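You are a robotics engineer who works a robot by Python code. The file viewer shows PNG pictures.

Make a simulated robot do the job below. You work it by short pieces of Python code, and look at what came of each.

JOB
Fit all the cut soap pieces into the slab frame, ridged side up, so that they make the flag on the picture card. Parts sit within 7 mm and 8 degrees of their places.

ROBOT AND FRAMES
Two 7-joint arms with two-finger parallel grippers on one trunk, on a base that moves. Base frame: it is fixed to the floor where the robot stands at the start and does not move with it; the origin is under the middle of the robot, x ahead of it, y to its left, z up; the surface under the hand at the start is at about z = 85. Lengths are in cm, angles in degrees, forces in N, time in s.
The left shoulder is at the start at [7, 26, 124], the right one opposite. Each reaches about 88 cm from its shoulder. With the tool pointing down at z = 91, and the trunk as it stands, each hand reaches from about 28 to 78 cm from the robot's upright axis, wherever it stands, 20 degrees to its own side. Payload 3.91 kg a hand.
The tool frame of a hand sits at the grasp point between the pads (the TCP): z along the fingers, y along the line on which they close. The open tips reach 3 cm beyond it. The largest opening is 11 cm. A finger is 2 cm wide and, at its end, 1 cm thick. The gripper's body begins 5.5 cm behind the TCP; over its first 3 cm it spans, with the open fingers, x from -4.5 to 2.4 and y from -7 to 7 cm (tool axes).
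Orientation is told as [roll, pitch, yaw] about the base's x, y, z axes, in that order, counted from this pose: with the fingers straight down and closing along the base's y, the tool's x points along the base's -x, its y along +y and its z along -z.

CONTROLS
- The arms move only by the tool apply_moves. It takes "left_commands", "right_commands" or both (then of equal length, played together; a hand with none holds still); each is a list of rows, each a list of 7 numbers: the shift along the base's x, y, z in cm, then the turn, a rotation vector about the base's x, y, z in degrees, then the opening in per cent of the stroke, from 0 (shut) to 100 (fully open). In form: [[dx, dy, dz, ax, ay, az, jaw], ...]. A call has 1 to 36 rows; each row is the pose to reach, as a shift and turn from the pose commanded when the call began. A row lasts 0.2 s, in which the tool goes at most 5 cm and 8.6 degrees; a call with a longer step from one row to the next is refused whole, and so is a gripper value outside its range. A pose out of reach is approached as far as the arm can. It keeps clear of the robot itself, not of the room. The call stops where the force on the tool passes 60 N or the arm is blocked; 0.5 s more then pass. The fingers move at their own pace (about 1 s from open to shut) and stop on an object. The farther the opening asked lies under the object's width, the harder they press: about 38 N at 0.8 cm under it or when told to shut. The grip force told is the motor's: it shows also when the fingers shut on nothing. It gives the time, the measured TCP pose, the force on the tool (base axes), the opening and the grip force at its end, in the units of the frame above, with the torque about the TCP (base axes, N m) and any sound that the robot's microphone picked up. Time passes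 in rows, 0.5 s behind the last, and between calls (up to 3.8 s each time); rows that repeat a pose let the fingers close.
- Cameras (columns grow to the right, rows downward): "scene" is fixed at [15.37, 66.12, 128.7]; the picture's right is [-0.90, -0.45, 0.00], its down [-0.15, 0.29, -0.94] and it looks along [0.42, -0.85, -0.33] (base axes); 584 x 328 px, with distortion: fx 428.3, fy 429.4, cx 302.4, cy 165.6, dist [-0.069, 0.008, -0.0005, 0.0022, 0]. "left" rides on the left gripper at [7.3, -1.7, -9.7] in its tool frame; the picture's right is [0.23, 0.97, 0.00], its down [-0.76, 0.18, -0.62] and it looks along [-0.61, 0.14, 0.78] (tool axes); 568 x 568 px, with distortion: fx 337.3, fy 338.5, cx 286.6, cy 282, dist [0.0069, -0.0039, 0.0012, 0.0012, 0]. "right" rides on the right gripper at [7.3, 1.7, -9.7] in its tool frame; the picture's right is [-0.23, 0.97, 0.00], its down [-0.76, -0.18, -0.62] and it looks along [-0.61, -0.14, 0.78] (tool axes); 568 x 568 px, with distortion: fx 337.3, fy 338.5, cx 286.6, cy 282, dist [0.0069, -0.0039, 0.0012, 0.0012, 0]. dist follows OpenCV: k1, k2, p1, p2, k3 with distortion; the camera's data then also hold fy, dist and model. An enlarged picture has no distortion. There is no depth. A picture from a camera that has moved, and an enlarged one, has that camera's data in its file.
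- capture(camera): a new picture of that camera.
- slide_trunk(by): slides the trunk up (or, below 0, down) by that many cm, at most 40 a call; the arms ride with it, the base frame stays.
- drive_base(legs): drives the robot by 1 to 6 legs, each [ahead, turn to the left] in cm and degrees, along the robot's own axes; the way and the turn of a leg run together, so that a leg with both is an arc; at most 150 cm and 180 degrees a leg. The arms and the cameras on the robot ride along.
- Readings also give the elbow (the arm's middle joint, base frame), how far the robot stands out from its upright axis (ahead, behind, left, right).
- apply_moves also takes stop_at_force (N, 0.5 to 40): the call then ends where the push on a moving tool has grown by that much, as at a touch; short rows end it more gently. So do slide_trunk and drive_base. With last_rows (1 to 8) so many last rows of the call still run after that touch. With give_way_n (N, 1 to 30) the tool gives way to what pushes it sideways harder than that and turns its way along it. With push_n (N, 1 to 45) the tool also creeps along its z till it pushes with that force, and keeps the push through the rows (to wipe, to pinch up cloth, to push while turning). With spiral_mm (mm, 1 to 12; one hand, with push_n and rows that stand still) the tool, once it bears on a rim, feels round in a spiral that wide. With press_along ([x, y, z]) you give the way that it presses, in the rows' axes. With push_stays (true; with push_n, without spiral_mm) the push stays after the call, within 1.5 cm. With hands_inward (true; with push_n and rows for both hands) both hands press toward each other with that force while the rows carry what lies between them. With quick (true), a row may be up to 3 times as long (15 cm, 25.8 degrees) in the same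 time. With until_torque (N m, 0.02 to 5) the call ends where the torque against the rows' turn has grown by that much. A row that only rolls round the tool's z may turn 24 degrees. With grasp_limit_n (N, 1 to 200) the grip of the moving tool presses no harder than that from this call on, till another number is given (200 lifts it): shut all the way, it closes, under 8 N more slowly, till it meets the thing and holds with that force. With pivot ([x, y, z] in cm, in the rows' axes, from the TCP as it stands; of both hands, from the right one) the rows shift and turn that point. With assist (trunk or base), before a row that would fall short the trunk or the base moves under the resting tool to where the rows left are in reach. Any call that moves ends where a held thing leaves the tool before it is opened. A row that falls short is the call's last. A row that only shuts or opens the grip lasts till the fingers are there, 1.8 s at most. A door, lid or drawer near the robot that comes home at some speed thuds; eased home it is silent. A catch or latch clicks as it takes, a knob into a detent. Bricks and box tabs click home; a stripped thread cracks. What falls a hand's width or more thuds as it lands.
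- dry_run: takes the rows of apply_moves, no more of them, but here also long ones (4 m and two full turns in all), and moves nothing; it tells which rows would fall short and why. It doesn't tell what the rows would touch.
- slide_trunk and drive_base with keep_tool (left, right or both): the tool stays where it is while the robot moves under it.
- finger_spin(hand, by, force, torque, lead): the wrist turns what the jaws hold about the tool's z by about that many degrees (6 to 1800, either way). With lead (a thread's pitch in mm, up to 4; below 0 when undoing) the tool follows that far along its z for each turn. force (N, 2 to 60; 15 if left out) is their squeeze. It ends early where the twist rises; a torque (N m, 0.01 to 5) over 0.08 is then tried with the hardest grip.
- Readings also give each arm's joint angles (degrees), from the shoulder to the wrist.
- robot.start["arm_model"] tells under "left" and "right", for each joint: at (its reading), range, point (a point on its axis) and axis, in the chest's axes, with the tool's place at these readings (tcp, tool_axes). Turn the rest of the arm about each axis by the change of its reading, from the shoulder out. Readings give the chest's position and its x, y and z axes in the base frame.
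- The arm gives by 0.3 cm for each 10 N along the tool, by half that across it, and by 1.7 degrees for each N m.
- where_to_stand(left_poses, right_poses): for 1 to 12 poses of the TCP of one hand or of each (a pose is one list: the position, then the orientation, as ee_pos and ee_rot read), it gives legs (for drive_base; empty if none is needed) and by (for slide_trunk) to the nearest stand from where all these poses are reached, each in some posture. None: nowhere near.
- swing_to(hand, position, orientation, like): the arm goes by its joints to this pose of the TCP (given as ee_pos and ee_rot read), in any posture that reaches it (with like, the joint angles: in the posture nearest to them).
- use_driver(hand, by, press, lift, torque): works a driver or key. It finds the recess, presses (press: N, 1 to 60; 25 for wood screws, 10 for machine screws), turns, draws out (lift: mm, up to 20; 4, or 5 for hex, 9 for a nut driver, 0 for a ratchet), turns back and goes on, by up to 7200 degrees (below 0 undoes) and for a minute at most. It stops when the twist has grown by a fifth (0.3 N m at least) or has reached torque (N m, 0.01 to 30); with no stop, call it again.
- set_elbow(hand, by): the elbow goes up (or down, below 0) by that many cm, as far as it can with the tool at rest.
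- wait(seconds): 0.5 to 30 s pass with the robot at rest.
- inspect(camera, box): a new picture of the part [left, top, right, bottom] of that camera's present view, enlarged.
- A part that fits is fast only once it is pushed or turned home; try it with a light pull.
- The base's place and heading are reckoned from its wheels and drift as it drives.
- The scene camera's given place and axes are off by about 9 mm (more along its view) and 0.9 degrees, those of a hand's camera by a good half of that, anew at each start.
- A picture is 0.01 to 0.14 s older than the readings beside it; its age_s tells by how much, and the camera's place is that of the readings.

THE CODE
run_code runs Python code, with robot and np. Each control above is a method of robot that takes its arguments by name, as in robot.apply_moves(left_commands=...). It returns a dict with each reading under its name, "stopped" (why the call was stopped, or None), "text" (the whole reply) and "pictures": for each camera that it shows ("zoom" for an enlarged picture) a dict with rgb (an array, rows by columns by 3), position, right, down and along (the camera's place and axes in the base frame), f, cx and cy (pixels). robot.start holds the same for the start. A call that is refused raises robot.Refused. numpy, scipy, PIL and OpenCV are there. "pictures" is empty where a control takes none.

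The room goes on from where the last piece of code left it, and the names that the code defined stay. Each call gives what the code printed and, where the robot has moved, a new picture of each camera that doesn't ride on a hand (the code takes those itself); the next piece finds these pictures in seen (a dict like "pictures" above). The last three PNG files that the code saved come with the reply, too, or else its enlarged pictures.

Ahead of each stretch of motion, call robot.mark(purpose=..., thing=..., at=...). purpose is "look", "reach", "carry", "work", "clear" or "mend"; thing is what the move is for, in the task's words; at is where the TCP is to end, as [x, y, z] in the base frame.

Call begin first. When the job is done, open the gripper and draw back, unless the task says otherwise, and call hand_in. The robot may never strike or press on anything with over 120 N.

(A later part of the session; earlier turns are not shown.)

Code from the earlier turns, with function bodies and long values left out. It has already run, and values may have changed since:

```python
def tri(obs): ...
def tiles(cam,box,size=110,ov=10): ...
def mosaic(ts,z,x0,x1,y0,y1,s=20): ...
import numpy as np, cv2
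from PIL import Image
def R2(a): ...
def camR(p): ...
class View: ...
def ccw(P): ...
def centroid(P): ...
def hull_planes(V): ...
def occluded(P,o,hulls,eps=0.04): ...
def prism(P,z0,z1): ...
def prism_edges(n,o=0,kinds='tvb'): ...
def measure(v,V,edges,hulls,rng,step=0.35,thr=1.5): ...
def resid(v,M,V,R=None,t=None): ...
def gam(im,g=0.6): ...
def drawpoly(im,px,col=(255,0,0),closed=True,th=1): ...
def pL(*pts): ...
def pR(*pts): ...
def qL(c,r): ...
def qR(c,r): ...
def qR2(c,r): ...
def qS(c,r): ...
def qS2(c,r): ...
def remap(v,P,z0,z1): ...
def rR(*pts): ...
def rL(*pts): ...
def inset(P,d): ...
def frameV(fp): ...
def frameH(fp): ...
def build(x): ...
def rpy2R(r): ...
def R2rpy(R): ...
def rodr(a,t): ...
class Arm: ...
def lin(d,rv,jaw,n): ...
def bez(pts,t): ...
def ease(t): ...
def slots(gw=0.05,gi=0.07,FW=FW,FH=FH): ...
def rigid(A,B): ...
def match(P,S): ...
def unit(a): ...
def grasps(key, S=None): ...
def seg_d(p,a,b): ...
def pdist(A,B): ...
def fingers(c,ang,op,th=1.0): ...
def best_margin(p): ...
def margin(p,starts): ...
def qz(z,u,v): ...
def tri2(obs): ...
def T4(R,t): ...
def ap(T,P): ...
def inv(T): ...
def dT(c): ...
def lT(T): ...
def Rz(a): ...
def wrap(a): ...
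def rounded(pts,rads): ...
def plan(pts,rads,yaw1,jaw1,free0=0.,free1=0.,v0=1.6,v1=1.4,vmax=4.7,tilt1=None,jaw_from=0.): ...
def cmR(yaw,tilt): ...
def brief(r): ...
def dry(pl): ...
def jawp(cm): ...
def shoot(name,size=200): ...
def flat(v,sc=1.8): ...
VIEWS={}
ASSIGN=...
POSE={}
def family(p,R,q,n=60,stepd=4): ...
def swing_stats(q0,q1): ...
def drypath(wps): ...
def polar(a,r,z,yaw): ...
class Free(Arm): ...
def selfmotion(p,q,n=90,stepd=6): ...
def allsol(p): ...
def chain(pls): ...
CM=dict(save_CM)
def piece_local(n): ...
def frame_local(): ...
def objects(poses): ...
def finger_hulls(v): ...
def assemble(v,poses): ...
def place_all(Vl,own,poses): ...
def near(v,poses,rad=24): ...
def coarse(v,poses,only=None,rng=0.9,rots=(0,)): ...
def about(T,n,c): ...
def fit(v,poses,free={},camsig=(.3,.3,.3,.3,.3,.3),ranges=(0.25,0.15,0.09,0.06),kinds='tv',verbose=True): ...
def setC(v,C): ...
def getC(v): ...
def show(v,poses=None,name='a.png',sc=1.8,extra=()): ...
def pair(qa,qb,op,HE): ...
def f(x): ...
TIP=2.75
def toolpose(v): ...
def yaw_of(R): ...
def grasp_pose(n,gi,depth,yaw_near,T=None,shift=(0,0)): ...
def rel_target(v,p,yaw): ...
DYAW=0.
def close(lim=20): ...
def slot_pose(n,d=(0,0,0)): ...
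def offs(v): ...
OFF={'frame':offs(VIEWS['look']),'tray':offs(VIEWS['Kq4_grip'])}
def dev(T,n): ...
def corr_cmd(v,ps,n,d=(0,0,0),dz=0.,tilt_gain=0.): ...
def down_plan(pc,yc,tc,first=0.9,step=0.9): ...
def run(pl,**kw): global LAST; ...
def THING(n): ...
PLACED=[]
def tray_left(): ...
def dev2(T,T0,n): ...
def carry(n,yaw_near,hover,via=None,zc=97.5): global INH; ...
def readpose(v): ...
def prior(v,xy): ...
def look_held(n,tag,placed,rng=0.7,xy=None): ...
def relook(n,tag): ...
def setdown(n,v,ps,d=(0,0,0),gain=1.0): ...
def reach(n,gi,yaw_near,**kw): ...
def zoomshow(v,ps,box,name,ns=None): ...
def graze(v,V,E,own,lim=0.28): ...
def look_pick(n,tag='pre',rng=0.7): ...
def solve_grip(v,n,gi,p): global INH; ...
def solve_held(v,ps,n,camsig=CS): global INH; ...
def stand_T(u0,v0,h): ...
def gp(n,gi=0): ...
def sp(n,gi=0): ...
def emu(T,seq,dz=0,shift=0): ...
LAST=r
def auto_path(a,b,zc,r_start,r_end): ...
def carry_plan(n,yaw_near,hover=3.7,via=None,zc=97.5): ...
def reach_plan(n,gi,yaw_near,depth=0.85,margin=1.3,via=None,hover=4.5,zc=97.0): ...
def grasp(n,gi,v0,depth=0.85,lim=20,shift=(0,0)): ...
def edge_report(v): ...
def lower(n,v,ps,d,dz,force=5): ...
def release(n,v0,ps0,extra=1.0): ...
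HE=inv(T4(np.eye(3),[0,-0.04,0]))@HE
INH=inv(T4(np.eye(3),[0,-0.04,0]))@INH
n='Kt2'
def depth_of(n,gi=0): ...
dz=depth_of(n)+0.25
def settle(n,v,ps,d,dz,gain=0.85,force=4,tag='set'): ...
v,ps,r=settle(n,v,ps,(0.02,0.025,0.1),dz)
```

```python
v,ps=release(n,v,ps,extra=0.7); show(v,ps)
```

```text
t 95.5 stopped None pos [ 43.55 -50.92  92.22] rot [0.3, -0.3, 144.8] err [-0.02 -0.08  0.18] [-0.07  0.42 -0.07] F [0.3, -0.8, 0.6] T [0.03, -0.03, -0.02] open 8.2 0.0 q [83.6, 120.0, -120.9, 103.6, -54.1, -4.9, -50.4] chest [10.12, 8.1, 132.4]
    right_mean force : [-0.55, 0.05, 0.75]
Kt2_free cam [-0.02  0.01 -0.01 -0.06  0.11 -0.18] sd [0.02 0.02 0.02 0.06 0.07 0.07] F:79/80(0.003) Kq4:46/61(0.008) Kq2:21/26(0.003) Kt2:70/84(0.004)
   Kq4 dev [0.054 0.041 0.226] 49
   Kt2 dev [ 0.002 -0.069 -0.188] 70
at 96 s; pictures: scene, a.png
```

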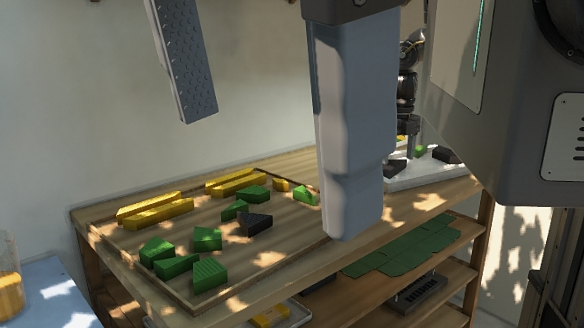

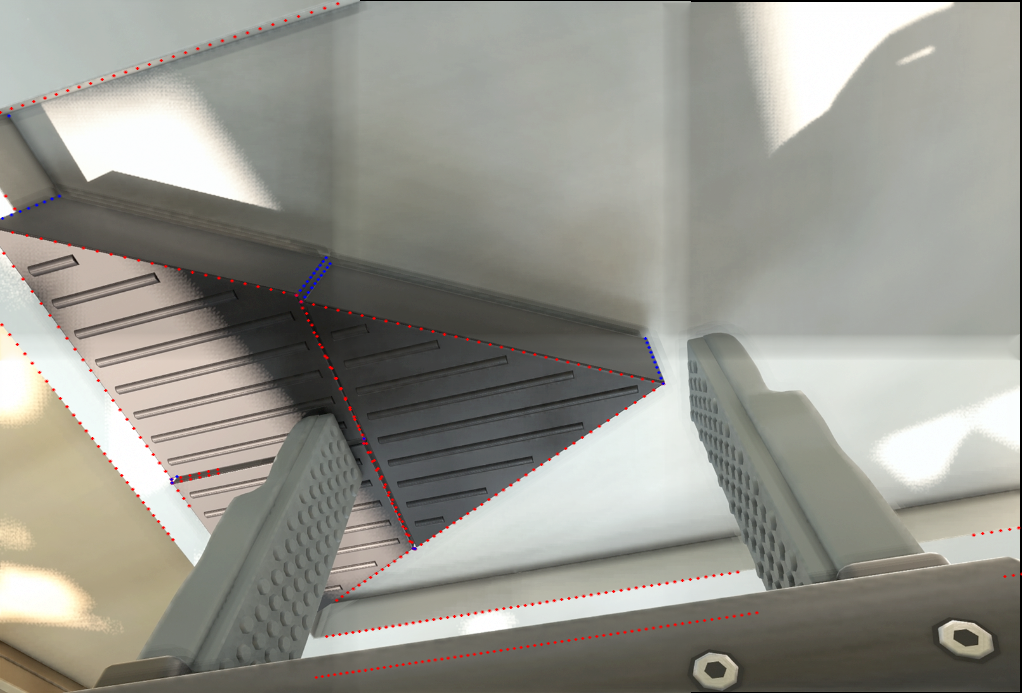

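```python
def mean_off(p):
    W=[];O=[]
    for k,w in VIEWS.items():
        if k.endswith(('_low','_set','_free','_near')) and k.split('_')[0] not in ('Kq4','Kq3','Gt4'):
            W.append(np.exp(-.5*(np.linalg.norm(toolpose(w)[:2,3]-p[:2])/10)**2)+1e-3); O.append(offs(w))
    return np.average(O,axis=0,weights=W)
def carry_plan(n,yaw_near,hover=3.7,via=None,zc=None):
    Tt=slot_pose(n)@inv(INH); y=yaw_of(Tt[:3,:3])+DYAW; y+=360*np.round((yaw_near-y)/360)
    OFF['frame']=mean_off(Tt[:3,3]); p=Tt[:3,3]+OFF['frame']; ph=p+[0,0,hover+1.0]; zc=max(97.5,ph[2]+2.2)
    pts,rads=auto_path(CM['p'],ph,zc,zc-CM['p'][2]-3.4,zc-ph[2])
    pl=plan(pts,rads,y,0.,free0=4.0,free1=1.0,v0=1.3,v1=1.1)
    for dz_ in (0.65,1.0):
        r=list(pl['rows'][-1]); r[2]=float(ph[2]-dz_-CM['p'][2]); pl['rows'].append(r)
    pl['p']=ph-[0,0,1.0]
    return pl,p
def lower(n,v,ps,d,dz,force=5,blend=0.4,tag='low'):
    pc,yc,tc=corr_cmd(v,ps,n,d=d,dz=dz); pc+=blend*(mean_off(toolpose(v)[:3,3])-offs(v))*[1,1,0.5]; print('move',(pc-CM['p']).round(2),round(yc-CM['yaw'],2))
    assert np.linalg.norm((pc-CM['p'])[:2])<0.8
    r=run(down_plan(pc,yc,tc,first=.3),stop_at_force=force)
    v,ps=relook(n,tag); return v,ps,r
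n='Gt2'; v,ps=reach(n,0,94,depth=0.9)
v,ps=grasp(n,0,v,depth=0.88); show(v,ps,'b.png')
v,ps=carry(n,82,3.3); show(v,ps)
```

```text
t 98.8 stopped None pos [68.14 -7.96 94.61] rot [0.0, 0.2, 94.0] err [-0.09  0.01  0.04] [-0.2  -0.01  0.2 ] F [-0.1, 0.1, 0.2] T [-0.02, -0.01, 0.01] open 4.62 0.0 q [83.5, 52.0, -105.6, 103.4, -70.8, -8.7, 69.9] chest [10.15, 7.96, 133.02]
Gt2_pre cam [-0.02  0.03 -0.08  0.01 -0.16 -0.05] sd [0.01 0.01 0.01 0.05 0.03 0.03] Y1:70/71(0.005) Y2:27/52(0.025) Y3:3/6(0.025) Y4:35/52(0.004) Gq4:35/36(0.004) Gt2:63/69(0.004) Kt1:44/45(0.005)
piece [-0.   -0.01  0.    0.    0.    0.05] 66 offs [-0.11  0.22  0.09] rpy [-9.000e-02  2.000e-02  9.399e+01]
t 101.5 stopped None pos [67.99 -8.28 90.22] rot [0.1, 0.1, 93.7] err [-0.15 -0.17  0.1 ] [-0.11  0.09  0.05] F [-0.5, 0.2, 0.0] T [0.0, -0.01, -0.02] open 3.18 19.1 q [78.1, 50.6, -106.3, 98.6, -65.9, -11.1, 66.5] chest [10.12, 7.97, 133.02]
    right_mean force : [0.07, -0.16, -0.31]
Gt2_grip cam [ 0.02  0.01 -0.08 -0.06 -0.02 -0.09] sd [0.01 0.01 0.01 0.08 0.05 0.04] Y1:3/9(0.037) Y2:30/30(0.009) Y4:11/25(0.026) Gq4:32/36(0.007) Gt2:42/50(0.014) Kt1:27/27(0.005)
moved [ 0.07  0.03 -0.   -0.03  0.01  0.8 ] depth 0.82 in hand [[1.48, -1.66, 1.93], [-6.72, -1.51, 1.92], [-0.1, 1.65, 1.93]]
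t 105.3 stopped None pos [ 37.65 -47.75  94.42] rot [0.1, -0.1, 80.9] err [-0.13 -0.03  0.09] [0.11 0.08 0.26] F [-0.3, -0.4, 0.1] T [0.01, 0.0, -0.02] open 3.18 18.3 q [85.4, 131.3, -118.2, 116.4, -60.0, -10.6, 13.8] chest [10.01, 8.0, 132.63]
Gt2_hover cam [-0.05 -0.02 -0.01 -0.09  0.05  0.05] sd [0.01 0.01 0.01 0.07 0.05 0.04] F:103/108(0.001) Kq4:53/65(0.009) Kq2:10/21(0.029) Kt2:59/69(0.006)
slip [-0.   -0.01 -0.   -0.03  0.01 -0.04] 49 / 48 tool rpy [ 0.21 -0.1  81.05] offs [ 0.18  0.48 -0.07] 
dev [ 0.158 -0.208  3.459 -0.128  0.101  0.407]
at 105 s; pictures: scene, b.png, a.png
```

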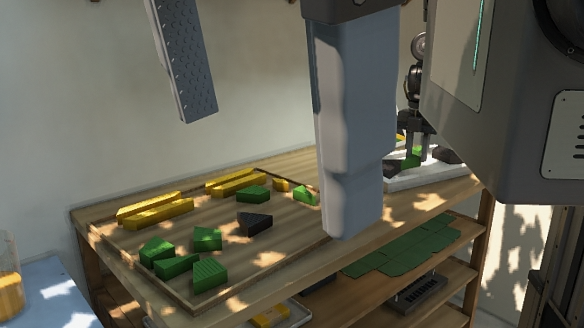

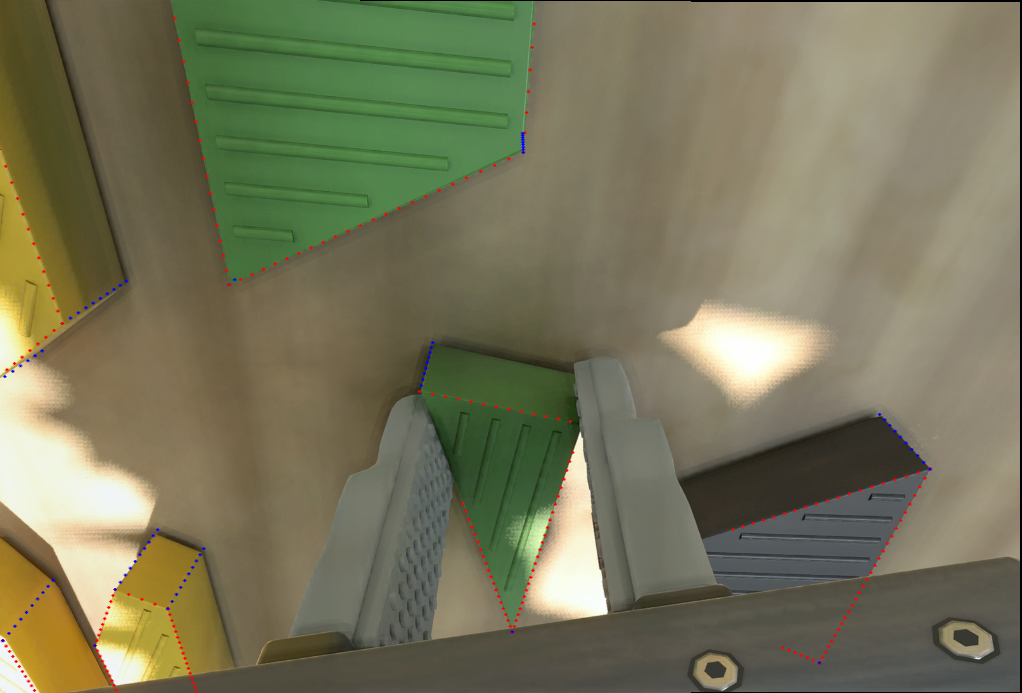

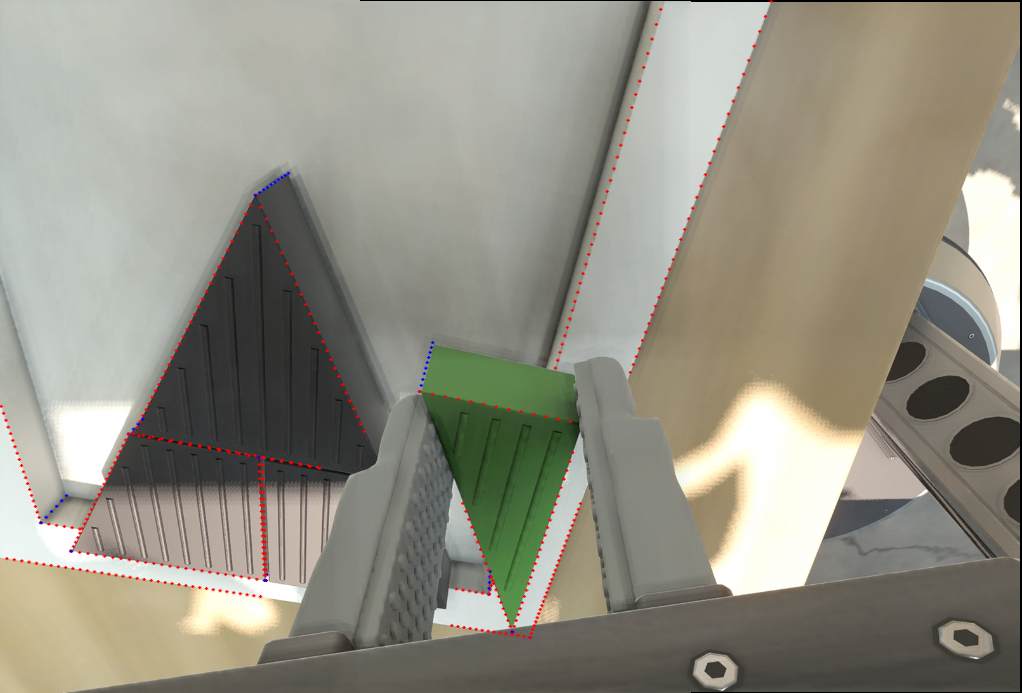

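```python
Image.fromarray(np.hstack([zoomshow(v,ps,[215,180,335,300],'',[n]),zoomshow(v,ps,[230,255,330,355],'',[n])])).save('a.png')
edge_report(VIEWS['Gt2_grip'])
def feats(p,yaw,stand2):
    R=Rz(yaw)[:2,:2]; d=(p[:2]-[50,-30])/100
    return np.c_[np.eye(2),np.eye(2)*stand2,R,d,np.array([-d[1],d[0]]),np.array([-d[1],d[0]])*stand2]
def fit_offs():
    global OC
    A=[];b=[]
    for k,w in VIEWS.items():
        if k=='look': continue
        T=toolpose(w); A.append(feats(T[:3,3],yaw_of(T[:3,:3]),k.split('_')[0] not in ('Kq4','Kq3','Gt4'))); b.append(offs(w)[:2])
    A=np.concatenate(A);b=np.concatenate(b); OC=np.linalg.lstsq(np.r_[A,np.eye(9)*.05],np.r_[b,np.zeros(9)],rcond=None)[0]; return (b-A@OC).reshape(-1,2)
res=fit_offs(); print(OC.round(2),res.std(0)); print(dict(zip(list(VIEWS)[1:],res.round(2).tolist())))
```

```text
Y1 0 1 t 3 res 0.005 sd 0.002 str 4.8
Y1 1 6 v 6 res -0.040 sd 0.009 str 1.6
Y2 0 1 t 7 res 0.008 sd 0.005 str 12.2
Y2 1 2 t 2 res 0.015 sd 0.002 str 14.0
Y2 1 6 v 6 res 0.009 sd 0.009 str 3.7
Y2 2 3 t 7 res -0.004 sd 0.010 str 25.6
Y2 2 7 v 6 res -0.004 sd 0.006 str 38.2
Y2 3 4 t 2 res 0.010 sd 0.001 str 75.7
Y4 0 1 t 9 res -0.024 sd 0.003 str 15.1
Y4 0 5 v 6 res -0.054 sd 0.005 str 14.6
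Y4 4 0 g 6 res 0.008 sd 0.010 str 11.2
Y4 4 9 v 4 res 0.038 sd 0.001 str 43.4
Gq4 0 1 t 18 res 0.001 sd 0.011 str 8.0
Gq4 1 2 t 5 res 0.030 sd 0.004 str 20.8
Gq4 3 0 t 13 res -0.001 sd 0.006 str 13.8
Gt2 0 1 t 15 res 0.014 sd 0.010 str 11.2
Gt2 0 3 v 6 res -0.023 sd 0.002 str 25.5
Gt2 1 2 t 19 res 0.016 sd 0.011 str 30.6
Gt2 2 0 t 10 res 0.004 sd 0.005 str 4.6
Kt1 1 2 t 7 res -0.002 sd 0.002 str 17.1
Kt1 2 0 t 14 res 0.004 sd 0.004 str 22.8
Kt1 2 5 v 6 res -0.009 sd 0.001 str 35.5
[ 0.    0.21 -0.08  0.04  0.12 -0.04 -0.65  0.13  0.03] [0.04955442 0.06194143]
{'Kq4_pre': [-0.02, -0.1], 'Kq4_at': [-0.01, -0.03], 'Kq4_grip': [0.01, -0.01], 'Kq4_hover': [0.11, 0.03], 'Kq4_low': [0.04, 0.03], 'Kq4_set': [0.02, 0.03], 'Kq4_free': [0.07, -0.05], 'Kq3_pre': [0.01, 0.08], 'Kq3_grip': [-0.06, -0.07], 'Kq3_hover': [-0.04, -0.04], 'Kq3_low': [0.02, -0.03], 'Kq3_set': [-0.04, 0.02], 'Kq3_free': [0.0, 0.0], 'Gt4_pre': [-0.02, -0.01], 'Gt4_grip': [-0.0, -0.03], 'Gt4_hover': [0.02, 0.14], 'Gt4_low': [0.01, 0.01], 'Gt4_set': [-0.06, 0.01], 'Gt4_free': [-0.07, 0.01], 'Kq2_pre': [-0.06, -0.09], 'Kq2_grip': [-0.04, -0.05], 'Kq2_hover': [-0.01, -0.01], 'Kq2_low': [0.06, -0.04], 'Kq2_set': [0.03, -0.08], 'Kq2_free': [0.01, -0.09], 'Kq1_pre': [0.0, 0.06], 'Kq1_grip': [-0.02, 0.02], 'Kq1_hover': [-0.01, -0.11], 'Kq1_low': [-0.07, 0.0], 'Kq1_set': [-0.03, -0.06], 'Kq1_free': [-0.03, -0.05], 'Kt2_pre': [0.08, 0.08], 'Kt2_grip': [0.05, 0.07], 'Kt2_hover': [-0.13, 0.16], 'Kt2_low': [-0.01, 0.05], 'Kt2_set': [0.0, 0.06], 'Kt2_free': [0.03, 0.06], 'Gt2_pre': [0.09, -0.04], 'Gt2_grip': [-0.03, 0.05], 'Gt2_hover': [0.09, 0.03]}
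at 105 s; pictures: a.png
```

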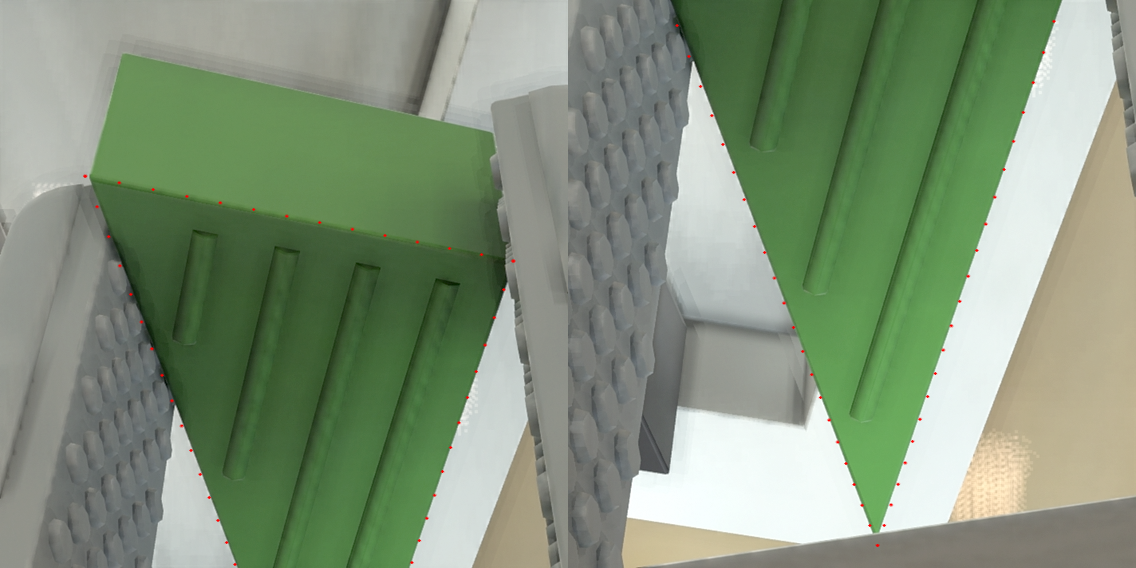

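```python
def mean_off(p,yaw): return np.r_[feats(np.asarray(p),yaw,True)@OC,0.06]
def carry_plan(n,yaw_near,hover=3.7,via=None,zc=None):
    fit_offs()
    Tt=slot_pose(n)@inv(INH); y=yaw_of(Tt[:3,:3])+DYAW; y+=360*np.round((yaw_near-y)/360)
    OFF['frame']=mean_off(Tt[:3,3],y); p=Tt[:3,3]+OFF['frame']; ph=p+[0,0,hover+1.0]; zc=max(97.5,ph[2]+2.2)
    pts,rads=auto_path(CM['p'],ph,zc,zc-CM['p'][2]-3.4,zc-ph[2])
    pl=plan(pts,rads,y,0.,free0=4.0,free1=1.0,v0=1.3,v1=1.1)
    for dz_ in (0.65,1.0):
        r=list(pl['rows'][-1]); r[2]=float(ph[2]-dz_-CM['p'][2]); pl['rows'].append(r)
    pl['p']=ph-[0,0,1.0]
    return pl,p
def reach_plan(n,gi,yaw_near,depth=0.85,margin=1.3,via=None,hover=4.5,zc=97.0):
    p,y,w=grasp_pose(n,gi,depth,yaw_near-DYAW); OFF['tray']=mean_off(p,y); p=p+OFF['tray']; ph=p+[0,0,hover]; zc=max(zc,ph[2]+1.5)
    pts,rads=auto_path(CM['p'],ph,zc,max(zc-CM['p'][2]-1.8,0.5),zc-ph[2])
    return plan(pts,rads,y+DYAW,jawp(w+margin),free0=2.6,free1=1.0,v0=1.5,v1=1.3,jaw_from=3.0),p
def lower(n,v,ps,d,dz,force=5,blend=0.6,tag='low'):
    pc,yc,tc=corr_cmd(v,ps,n,d=d,dz=dz); pc+=blend*(mean_off(toolpose(v)[:3,3],CM['yaw'])-offs(v))*[1,1,0.5]; print('move',(pc-CM['p']).round(2),round(yc-CM['yaw'],2))
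    assert np.linalg.norm((pc-CM['p'])[:2])<0.8
    r=run(down_plan(pc,yc,tc,first=.3),stop_at_force=force)
    v,ps=relook(n,tag); return v,ps,r
v,ps,r=lower(n,v,ps,(0,0.07,0),0.45); show(v,ps,'b.png')
assert not r['stopped']
v,ps=setdown(n,v,ps,gain=0.8); show(v,ps)
```

```text
move [ 0.25 -0.04 -2.97] -0.41
t 107.1 stopped None pos [ 37.98 -47.8   91.41] rot [0.1, 0.0, 80.5] err [-0.05 -0.04  0.05] [0.02 0.1  0.27] F [-0.4, 0.7, -0.3] T [-0.04, 0.02, 0.02] open 3.18 18.3 q [89.0, 129.4, -125.1, 112.9, -56.2, -12.5, 12.2] chest [10.01, 7.99, 132.63]
Gt2_low cam [-0.04 -0.02  0.   -0.07  0.09 -0.07] sd [0.01 0.02 0.02 0.08 0.06 0.07] F:63/77(0.006) Kq4:50/65(0.009) Kq2:7/19(0.027) Kt2:60/63(0.004)
slip [-0.   -0.01 -0.   -0.03  0.01 -0.05] 50 / 48 tool rpy [ 0.3  -0.11 80.48] offs [ 0.13  0.51 -0.  ] 
dev [ 0.029  0.1    0.426 -0.207  0.074 -0.158]
t 108.4 stopped stopped in row 3 (right hand): the force on the tool changed by as much as was asked; the commanded pose now lies on the row's line, as far along as the tool got pos [ 37.84 -47.89  91.09] rot [0.1, 0.0, 80.4] err [-0.15 -0.19  0.36] [0.02 0.1  0.01] F [-0.2, -1.1, 0.9] T [-0.03, 0.0, 0.02] open 3.18 18.9 q [89.4, 129.3, -126.0, 112.6, -55.6, -12.8, 12.0] chest [10.0, 7.99, 132.62]
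    stopped in row 3 (right hand) : the force on the tool changed by as much as was asked; the commanded pose now lies on the row's line, as far along as the tool got
Gt2_set cam [-0.03 -0.01 -0.01 -0.05  0.09 -0.07] sd [0.01 0.02 0.02 0.08 0.06 0.07] F:54/68(0.008) Kq4:49/64(0.007) Kq2:13/20(0.022) Kt2:59/63(0.004)
slip [-0.   -0.01 -0.   -0.03  0.01 -0.06] 50 / 48 tool rpy [ 2.500e-01 -8.000e-02  8.044e+01] offs [0.1  0.51 0.11] 
dev [ 0.001  0.053  0.047 -0.152  0.075 -0.202]
at 108 s; pictures: scene, b.png, a.png
```

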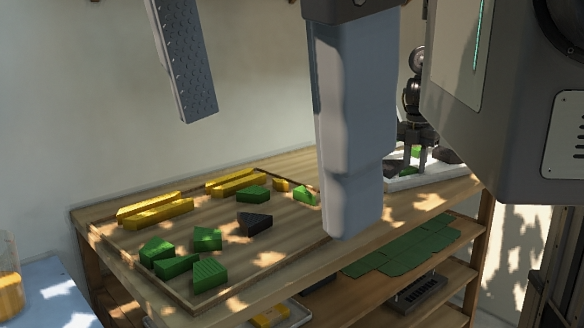

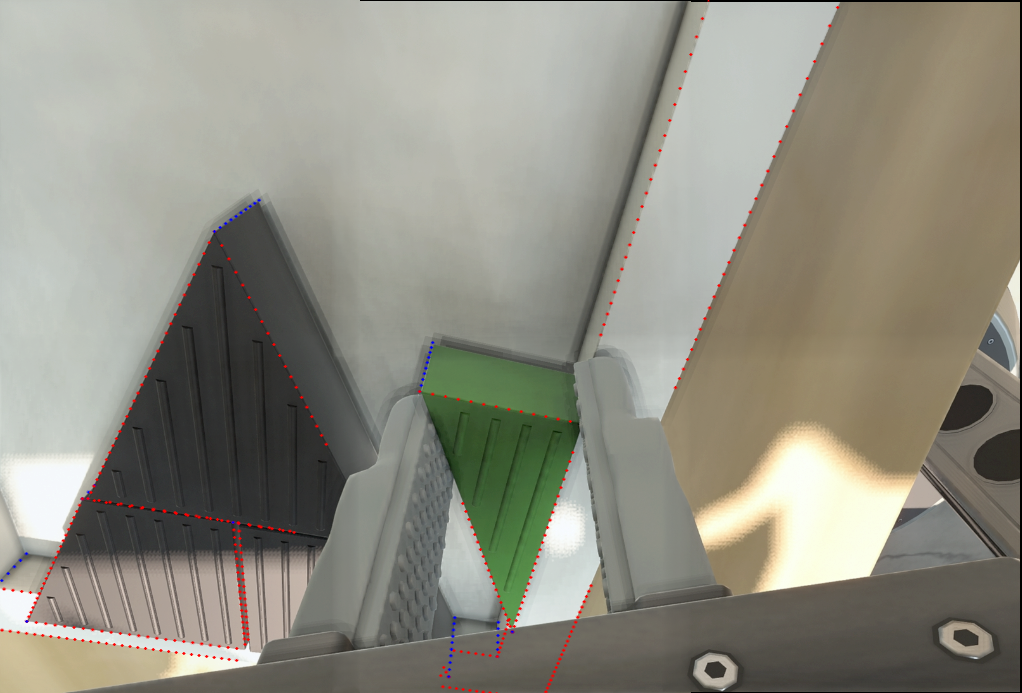

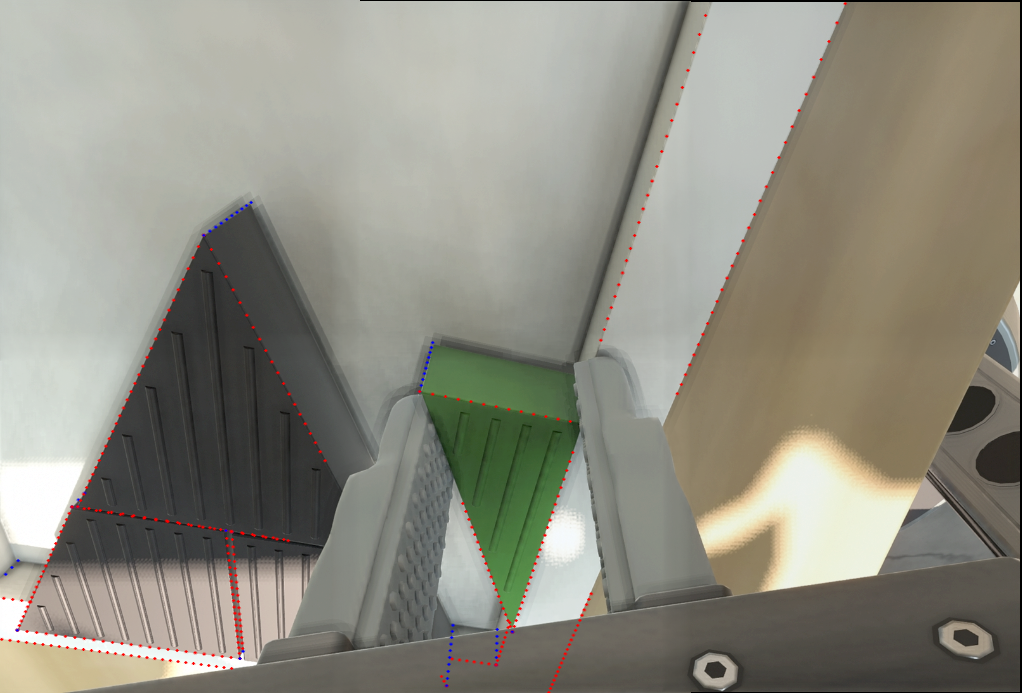

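```python
def release(n,v0,ps0,extra=1.0,goal=None):
    j=jawp(LAST['right_opening']+extra); d=dev(ps0[n],n); s_=np.zeros(3)
    if goal is not None and np.linalg.norm(d[:2]-goal[:2])>0.045:
        s_=POSE['F'][:3,:3]@np.r_[np.array(goal[:2])-d[:2],0]*0.9; assert np.linalg.norm(s_)<0.25
    rows=[[float(s_[0]),float(s_[1]),0,0,0,0,0.]]*2 if s_.any() else []
    robot.mark(purpose='clear',thing=THING(n),at=[float(a) for a in CM['p']+[0,0,6]])
    run(dict(rows=rows+[[float(s_[0]),float(s_[1]),0,0,0,0,j]],p=CM['p']+s_,yaw=CM['yaw'],jaw=j,tilt=CM['tilt']))
    v=shoot(n+'_free'); setC(v,T4(np.eye(3),s_)@getC(v0)); ps=dict(ps0); d[:2]+=(POSE['F'][:3,:3].T@s_)[:2]; ps[n]=slot_pose(n,(d[0],d[1],d[5]))
    fr={k:(.03,.03,0,0,0,.4) for k in ps if k not in ('F',n)}
    D,sc=coarse(v,ps,only=[k for k in ps if k!=n],rng=0.15); setC(v,inv(D)@getC(v))
    D,sc=coarse(v,ps,only=[n],rng=0.15,rots=(-1,0,1)); ps[n]=D@ps[n]; fr[n]=(.1,.1,0.01,0,0,1)
    ps,inf=fit(v,ps,free=fr,camsig=(.06,.06,.05,.1,.1,.25),ranges=(.1,.07,.05))
    for k in fr:
        if k==n or inf[k][2]>35: POSE[k]=ps[k]; print('  ',k,'dev',dev(ps[k],k)[[0,1,5]].round(3),inf[k][2])
    if n not in PLACED: PLACED.append(n)
    OFF['frame']=offs(v); return v,ps
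v,ps=release(n,v,ps,goal=np.array([0,-0.01])); show(v,ps,'c.png')
assert np.abs(dev(POSE[n],n)[:2]).max()<0.15
n='Kt1'; v,ps=reach(n,0,78,depth=0.8)
v,ps=grasp(n,0,v,depth=0.8); show(v,ps,'b.png')
v,ps=carry(n,145,3.3); show(v,ps)
```

```text
t 109.5 stopped None pos [ 37.83 -47.88  91.08] rot [0.1, 0.0, 80.4] err [-0.11 -0.21 -0.01] [0.02 0.1  0.01] F [0.2, 0.1, 0.0] T [0.01, -0.03, 0.01] open 4.18 0.0 q [89.4, 129.2, -126.0, 112.5, -55.6, -12.8, 12.0] chest [10.0, 8.0, 132.62]
    right_mean force : [-0.25, 0.25, 0.22]
Gt2_free cam [-0.03 -0.05  0.02 -0.    0.13  0.14] sd [0.01 0.02 0.02 0.08 0.06 0.06] F:75/77(0.006) Kq4:51/55(0.005) Kq2:10/10(0.012) Kt2:56/59(0.003) Gt2:66/66(0.003)
   Kq4 dev [0.052 0.027 0.251] 51
   Kt2 dev [-0.002 -0.046 -0.072] 59
   Gt2 dev [-0.014  0.016 -0.318] 66
t 113.2 stopped None pos [63.01 -2.75 94.87] rot [-0.1, 0.2, 78.3] err [0.08 0.07 0.2 ] [-0.22 -0.06  0.01] F [-0.1, 0.4, 0.5] T [-0.02, 0.02, -0.01] open 8.72 0.1 q [85.0, 45.5, -107.7, 113.4, -71.9, -11.5, 101.7] chest [10.07, 7.95, 132.5]
Kt1_pre cam [-0.03  0.1  -0.2   0.   -0.03 -0.32] sd [0.02 0.02 0.01 0.09 0.04 0.07] Y2:43/46(0.004) Gq3:37/52(0.008) Gq4:10/12(0.010) Kt1:77/84(0.004)
piece [-0.01  0.01  0.    0.    0.   -0.22] 78 offs [-0.16  0.1   0.07] rpy [4.000e-02 6.000e-02 7.801e+01]
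t 115.5 stopped None pos [62.92 -3.   90.16] rot [0.1, 0.1, 78.4] err [ 0.01 -0.09 -0.02] [-0.08  0.12  0.05] F [-0.6, 0.9, 0.5] T [0.0, -0.02, -0.03] open 7.31 19.2 q [78.6, 44.1, -109.1, 107.5, -66.4, -15.6, 96.5] chest [10.1, 7.99, 133.36]
    right_mean force : [0.0, -0.04, -0.04]
Kt1_grip cam [ 0.04  0.02 -0.05 -0.02 -0.03 -0.01] sd [0.06 0.05 0.02 0.1  0.09 0.18] Y2:11/11(0.003) Kt1:66/70(0.007)
moved [ 0.04 -0.07  0.    0.02  0.    0.32] depth 0.87 in hand [[-0.07, -3.68, 1.87], [-3.77, 3.7, 1.89], [3.62, 3.71, 1.9]]
t 120.2 stopped None pos [ 35.67 -62.19  94.09] rot [0.2, -0.1, 145.3] err [-0.09 -0.07 -0.16] [-0.11  0.2   0.14] F [0.5, -1.1, -0.6] T [0.03, -0.01, -0.01] open 7.31 18.6 q [83.3, 128.2, -120.0, 84.6, -55.2, 7.1, -74.5] chest [10.17, 7.96, 132.71]
Kt1_hover cam [-0.01  0.08  0.02 -0.04 -0.01 -0.12] sd [0.01 0.01 0.01 0.04 0.04 0.03] F:149/151(0.004) Kq3:25/25(0.004) Gt4:22/29(0.013) Kq2:13/14(0.006) Kq1:42/50(0.005) Kt2:45/51(0.007) Gt2:31/39(0.001)
slip [ 0.    0.    0.    0.    0.04 -0.03] 70 / 66 tool rpy [ 1.4000e-01 -1.7000e-01  1.4525e+02] offs [0.01 0.52 0.08] 
dev [-0.014 -0.034  3.281 -0.253  0.021  0.09 ]
at 120 s; pictures: scene, c.png, b.png, a.png
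```

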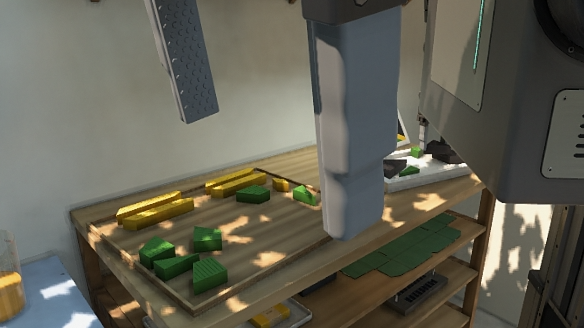

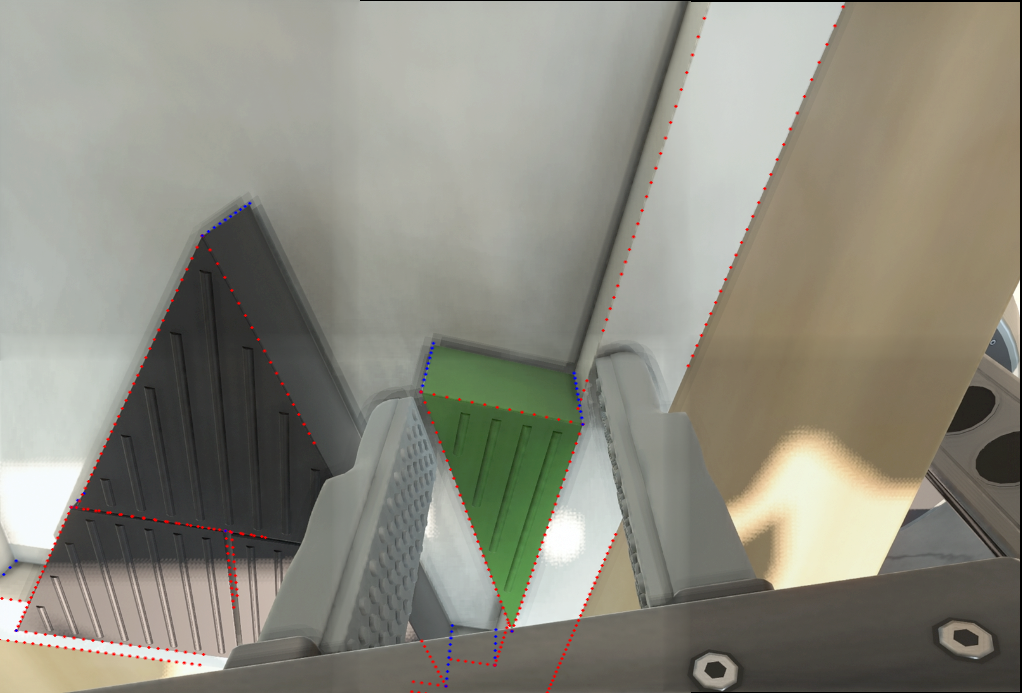

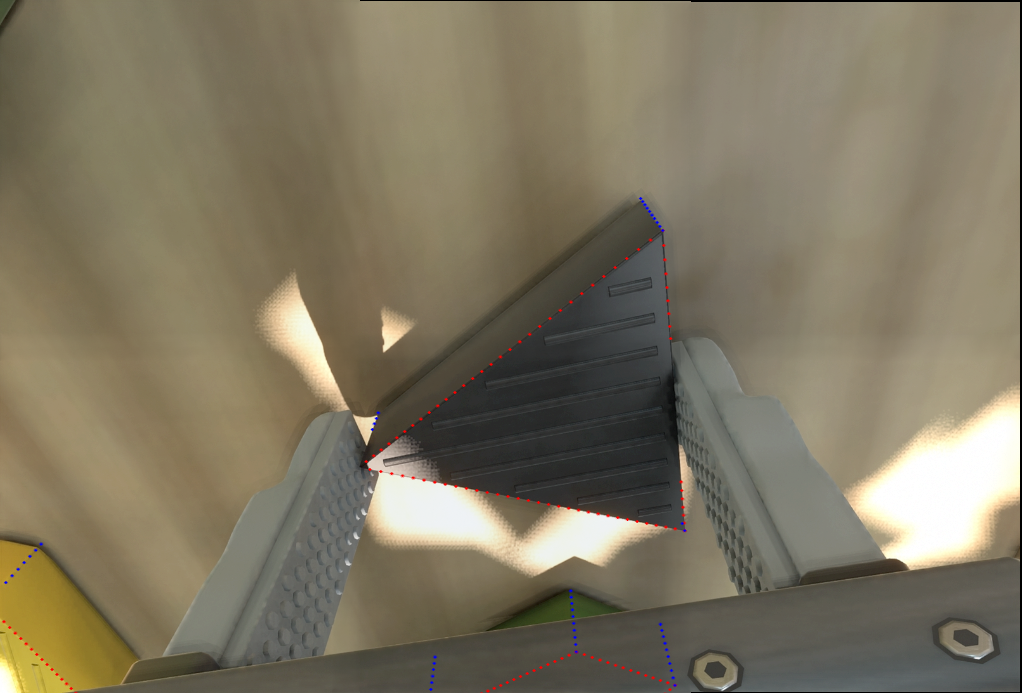

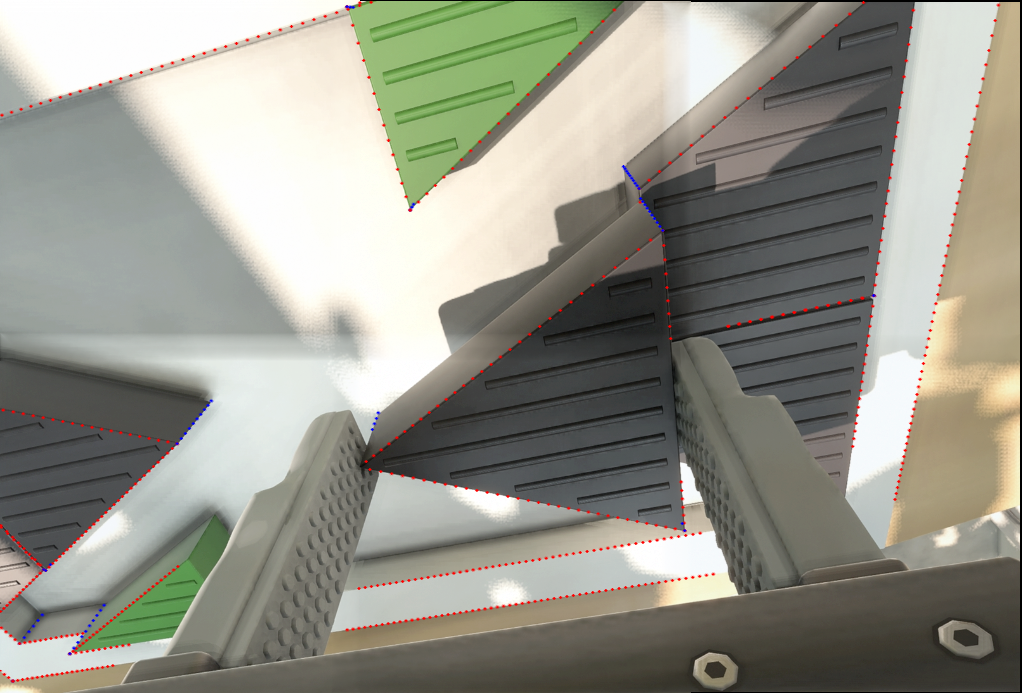

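```python
def drop_place(n,v,ps,goal,stand=(0,0),gi=0,tol=0.16):
    goal=np.array(goal,float); dz=depth_of(n,gi)+0.24
    v,ps,r=lower(n,v,ps,goal+np.r_[stand,0],dz,force=4)
    d=dev(ps[n],n); show(v,ps,'b.png')
    assert not r['stopped'],'touch on the way down'
    assert np.abs(d[:2]-goal[:2]).max()<tol and -0.17<d[2]-dz<0.25 and abs(d[5]-goal[2])<0.9,'not in place'
    v,ps=release(n,v,ps,extra=0.7,goal=goal); show(v,ps,'c.png')
    assert np.abs(dev(POSE[n],n)[:2]-goal[:2]).max()<0.14
    return v,ps
v,ps=drop_place(n,v,ps,(0.02,0,0),stand=(-0.05,0))
n='Gq1'; v,ps=reach(n,0,168,depth=0.8)
v,ps=grasp(n,0,v,depth=0.8); show(v,ps,'b.png')
v,ps=carry(n,145,3.3); show(v,ps)
```

```text
move [ 0.03  0.   -2.17] -0.09
t 121.7 stopped None pos [ 35.67 -62.05  92.02] rot [0.2, -0.1, 145.3] err [-0.12  0.07 -0.06] [-0.11  0.2   0.23] F [0.5, -0.2, 0.0] T [-0.02, -0.01, 0.05] open 7.31 18.0 q [86.3, 127.1, -124.7, 82.6, -52.8, 6.6, -74.9] chest [10.18, 8.0, 132.72]
Kt1_low cam [-0.06 -0.01 -0.06 -0.09 -0.   -0.21] sd [0.01 0.01 0.01 0.05 0.06 0.04] F:72/75(0.006) Kq3:23/26(0.006) Gt4:23/28(0.015) Kq1:39/54(0.006) Kt2:41/42(0.005) Gt2:16/16(0.003)
slip [ 0.    0.    0.    0.    0.03 -0.04] 69 / 66 tool rpy [  0.2   -0.15 145.21] offs [0.07 0.48 0.1 ] 
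dev [-0.033 -0.077  1.098 -0.232 -0.038  0.049]
t 122.8 stopped None pos [ 35.71 -62.26  92.06] rot [0.2, -0.1, 145.3] err [-0.11 -0.07 -0.02] [-0.11  0.2   0.23] F [0.5, 0.1, -0.2] T [-0.01, 0.01, -0.02] open 7.99 0.1 q [86.2, 127.0, -124.7, 82.4, -52.9, 6.7, -74.9] chest [10.17, 7.98, 132.71]
    right_mean force : [0.49, 0.24, 0.33]
Kt1_free cam [ 0.06 -0.03  0.03 -0.12  0.    0.01] sd [0.01 0.01 0.01 0.06 0.06 0.06] F:74/75(0.006) Kq3:32/32(0.005) Gt4:28/30(0.003) Kq1:52/58(0.007) Kt2:41/41(0.002) Gt2:7/7(0.001) Kt1:78/84(0.001)
   Kq1 dev [ 0.016 -0.048  0.106] 58
   Kt2 dev [ 0.041 -0.038 -0.232] 41
   Kt1 dev [ 0.007 -0.006  0.036] 81
t 127.7 stopped None pos [70.68 16.14 94.85] rot [0.4, 0.0, 168.1] err [-0.06 -0.16  0.18] [-0.39  0.08 -0.11] F [-0.5, 0.5, -0.3] T [-0.02, -0.03, 0.02] open 6.75 0.2 q [86.3, 14.6, -109.7, 71.7, -69.7, 3.0, 3.5] chest [10.08, 8.08, 133.02]
Gq1_pre cam [-0.05  0.01 -0.1   0.02 -0.03  0.01] sd [0.02 0.02 0.01 0.09 0.08 0.07] Gq1:61/72(0.009) Gq2:28/29(0.016) Gq3:38/48(0.003) Gt1:53/69(0.010)
piece [ 0.02  0.01  0.    0.    0.   -0.36] 62 offs [-0.41  0.13  0.02] rpy [  0.22  -0.18 168.14]
t 130.2 stopped None pos [70.69 16.3  90.12] rot [0.2, 0.0, 168.2] err [-0.07 -0.11 -0.01] [-0.2   0.04  0.28] F [-0.7, -0.7, 0.6] T [0.01, 0.0, 0.0] open 5.35 17.8 q [81.7, 12.5, -111.5, 65.6, -65.8, 1.8, 0.2] chest [10.05, 8.08, 133.02]
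    right_mean force : [0.13, -0.08, 0.1]
Gq1_grip cam [ 0.03 -0.05 -0.04 -0.03  0.01 -0.03] sd [0.02 0.02 0.02 0.09 0.1  0.11] Gq1:48/56(0.004) Gq3:22/25(0.007) Gt1:24/24(0.004)
moved [ 0.08  0.04  0.    0.01 -0.01  0.55] depth 0.86 in hand [[4.15, 2.73, 1.89], [1.41, -2.7, 1.88], [-2.3, -2.69, 1.89], [-2.28, 2.75, 1.9]]
t 135.7 stopped None pos [ 36.3  -51.08  93.69] rot [-0.8, 1.7, 144.8] err [-0.21 -0.14 -0.57] [-0.32 -1.85 -0.08] F [0.8, 0.1, -1.0] T [0.02, -0.03, -0.02] open 5.35 17.8 q [-67.6, 36.8, 67.6, 105.6, -84.8, -19.4, -66.7] chest [9.91, 7.81, 134.34]
Gq1_hover cam [-0.    0.02  0.07 -0.06  0.12 -0.08] sd [0.01 0.01 0.02 0.06 0.07 0.04] F:90/96(0.007) Kq4:15/25(0.002) Kq2:38/60(0.019) Kt2:84/84(0.006) Gt2:36/38(0.004) Kt1:19/28(0.020)
slip [ 0.03 -0.    0.    0.02  0.02 -0.16] 55 / 48 tool rpy [ -0.72   1.45 144.79] offs [0.03 0.54 0.63] 
dev [ 0.065  0.054  2.737  1.601  0.872 -0.091]
at 136 s; pictures: scene, c.png, b.png, a.png
```

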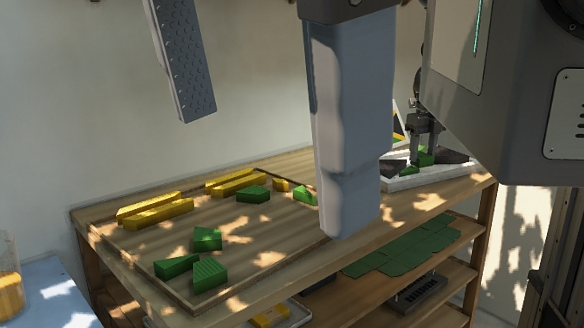

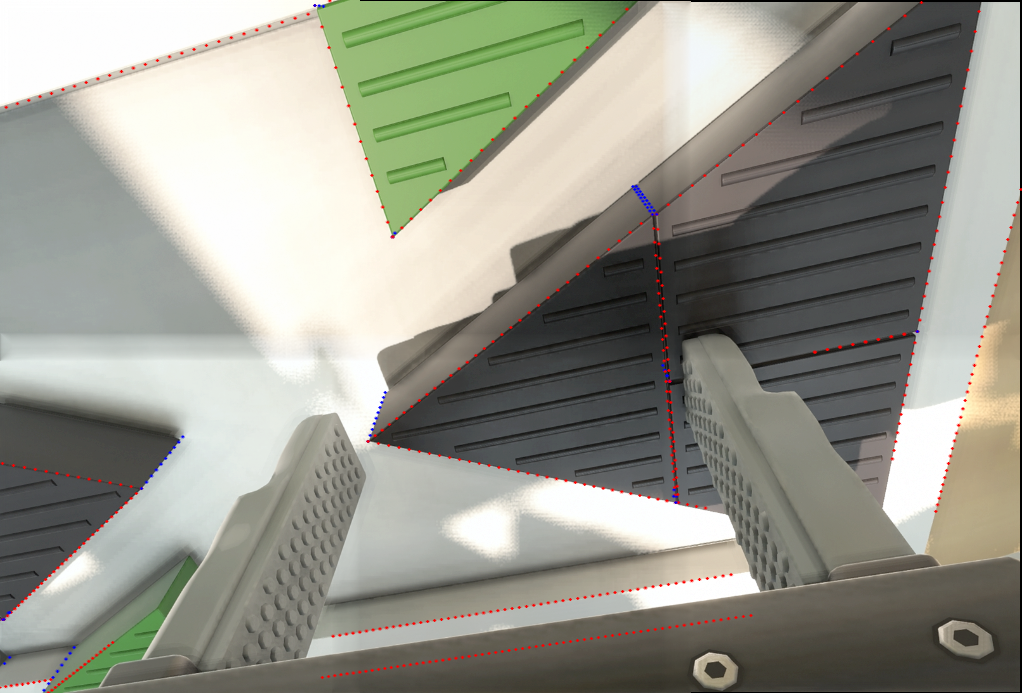

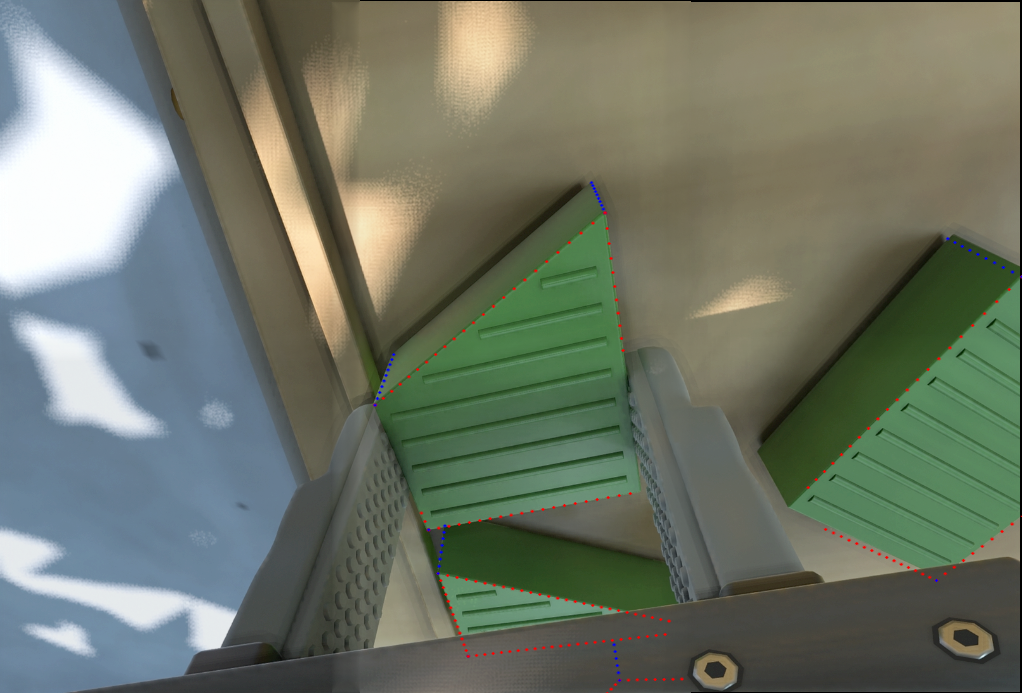

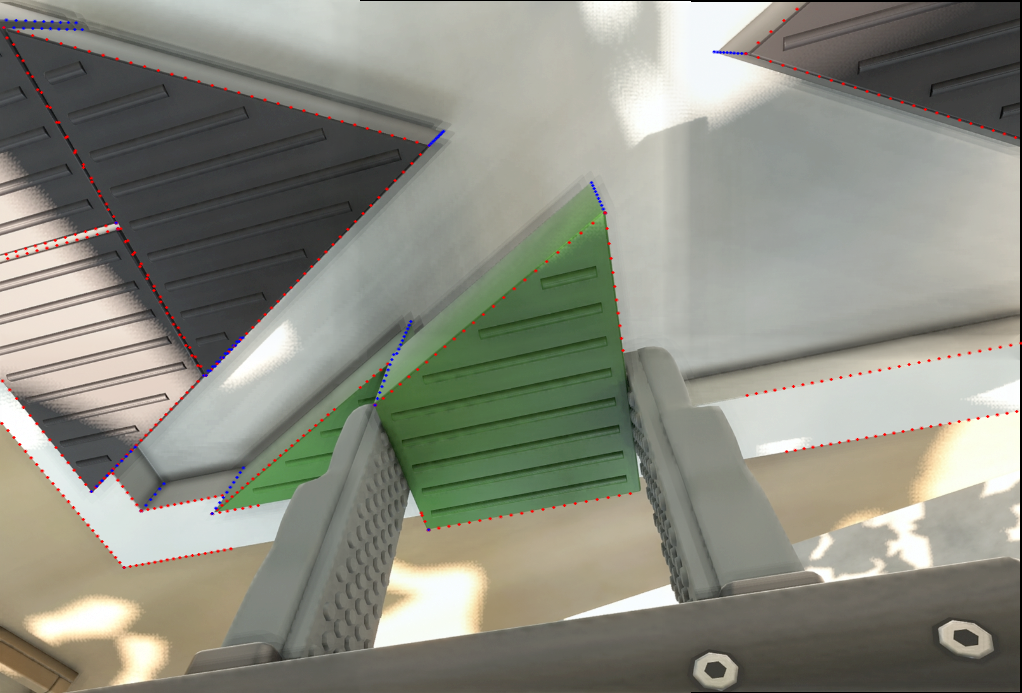

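```python
print(LAST['text'])
def chestT(r): return T4(np.array(r['chest axes']).T,r['chest position'])
Cc=chestT(LAST); qn=np.array(LAST['right_joint angles'])
for dzc in (0,2,4,6):
  for zt_ in (94.3,92.1):
    P=ap(inv(Cc),np.r_[CM['p'][:2],zt_-dzc])[0]; m,q6=margin(P,[qn[:6]+[3,0,0,0,3,0]]); print(dzc,zt_,round(m,1),q6.round())
pc,yc,tc=corr_cmd(v,ps,n,d=(0.05,0.05,0),dz=1.1); print(pc-CM['p'])
print(dry(dict(rows=[[0,0,0,0,0,0,0.]]))); print(dry(dict(rows=[[0,0,-1,0,0,0,0.],[0,0,-2.2,0,0,0,0.]])))
```

```text
time: 135.7
left_ee_pos: [24.91, 50.87, 126.42]
left_ee_rot: [-8.3, 12.8, 63.4]
left_ft_force: [-1.1, 0.4, 0.9]
left_torque: [0.04, -0.01, 0.0]
left_opening: 10.99
left_finger_force: 0.1
left_joint angles: [151.9, 66.4, -121.6, 141.8, -73.3, 42.9, -149.9]
left_elbow: [1.86, 69.16, 149.08]
right_ee_pos: [36.3, -51.08, 93.69]
right_ee_rot: [-0.8, 1.7, 144.8]
right_ft_force: [0.8, 0.1, -1.0]
right_torque: [0.02, -0.03, -0.02]
right_opening: 5.35
right_finger_force: 17.8
right_joint angles: [-67.6, 36.8, 67.6, 105.6, -84.8, -19.4, -66.7]
right_elbow: [12.87, -46.6, 122.46]
right joints allow a turn about the tool's z of: [0.0, 0.0]
trunk travel left (down, up): [-85.3, 8.7]
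robot x, y, heading: [10.41, 7.94, 23.5]
stands out: [36.9, 28.4, 66.7, 74.0]
chest position: [9.91, 7.81, 134.34]
chest axes: [[0.9182, 0.3962, 0.0017], [-0.3962, 0.9182, 0.0004], [-0.0014, -0.0011, 1.0]]
0 94.3 -2.4 [-68.  39.  68. 106. -86. -18.]
0 92.1 -0.0 [-66.  38.  64. 103. -84. -21.]
2 94.3 -0.3 [-66.  38.  64. 103. -84. -20.]
2 92.1 2.2 [-64.  38.  61. 100. -82. -22.]
4 94.3 1.9 [-64.  38.  61. 101. -82. -22.]
4 92.1 4.4 [-62.  37.  58.  98. -80. -24.]
6 94.3 4.2 [-62.  37.  59.  98. -80. -24.]
6 92.1 6.7 [-59.  36.  56.  94. -77. -25.]
[-0.03684757  0.01870366 -1.63779679]
True
True
at 136 s; pictures: scene
```

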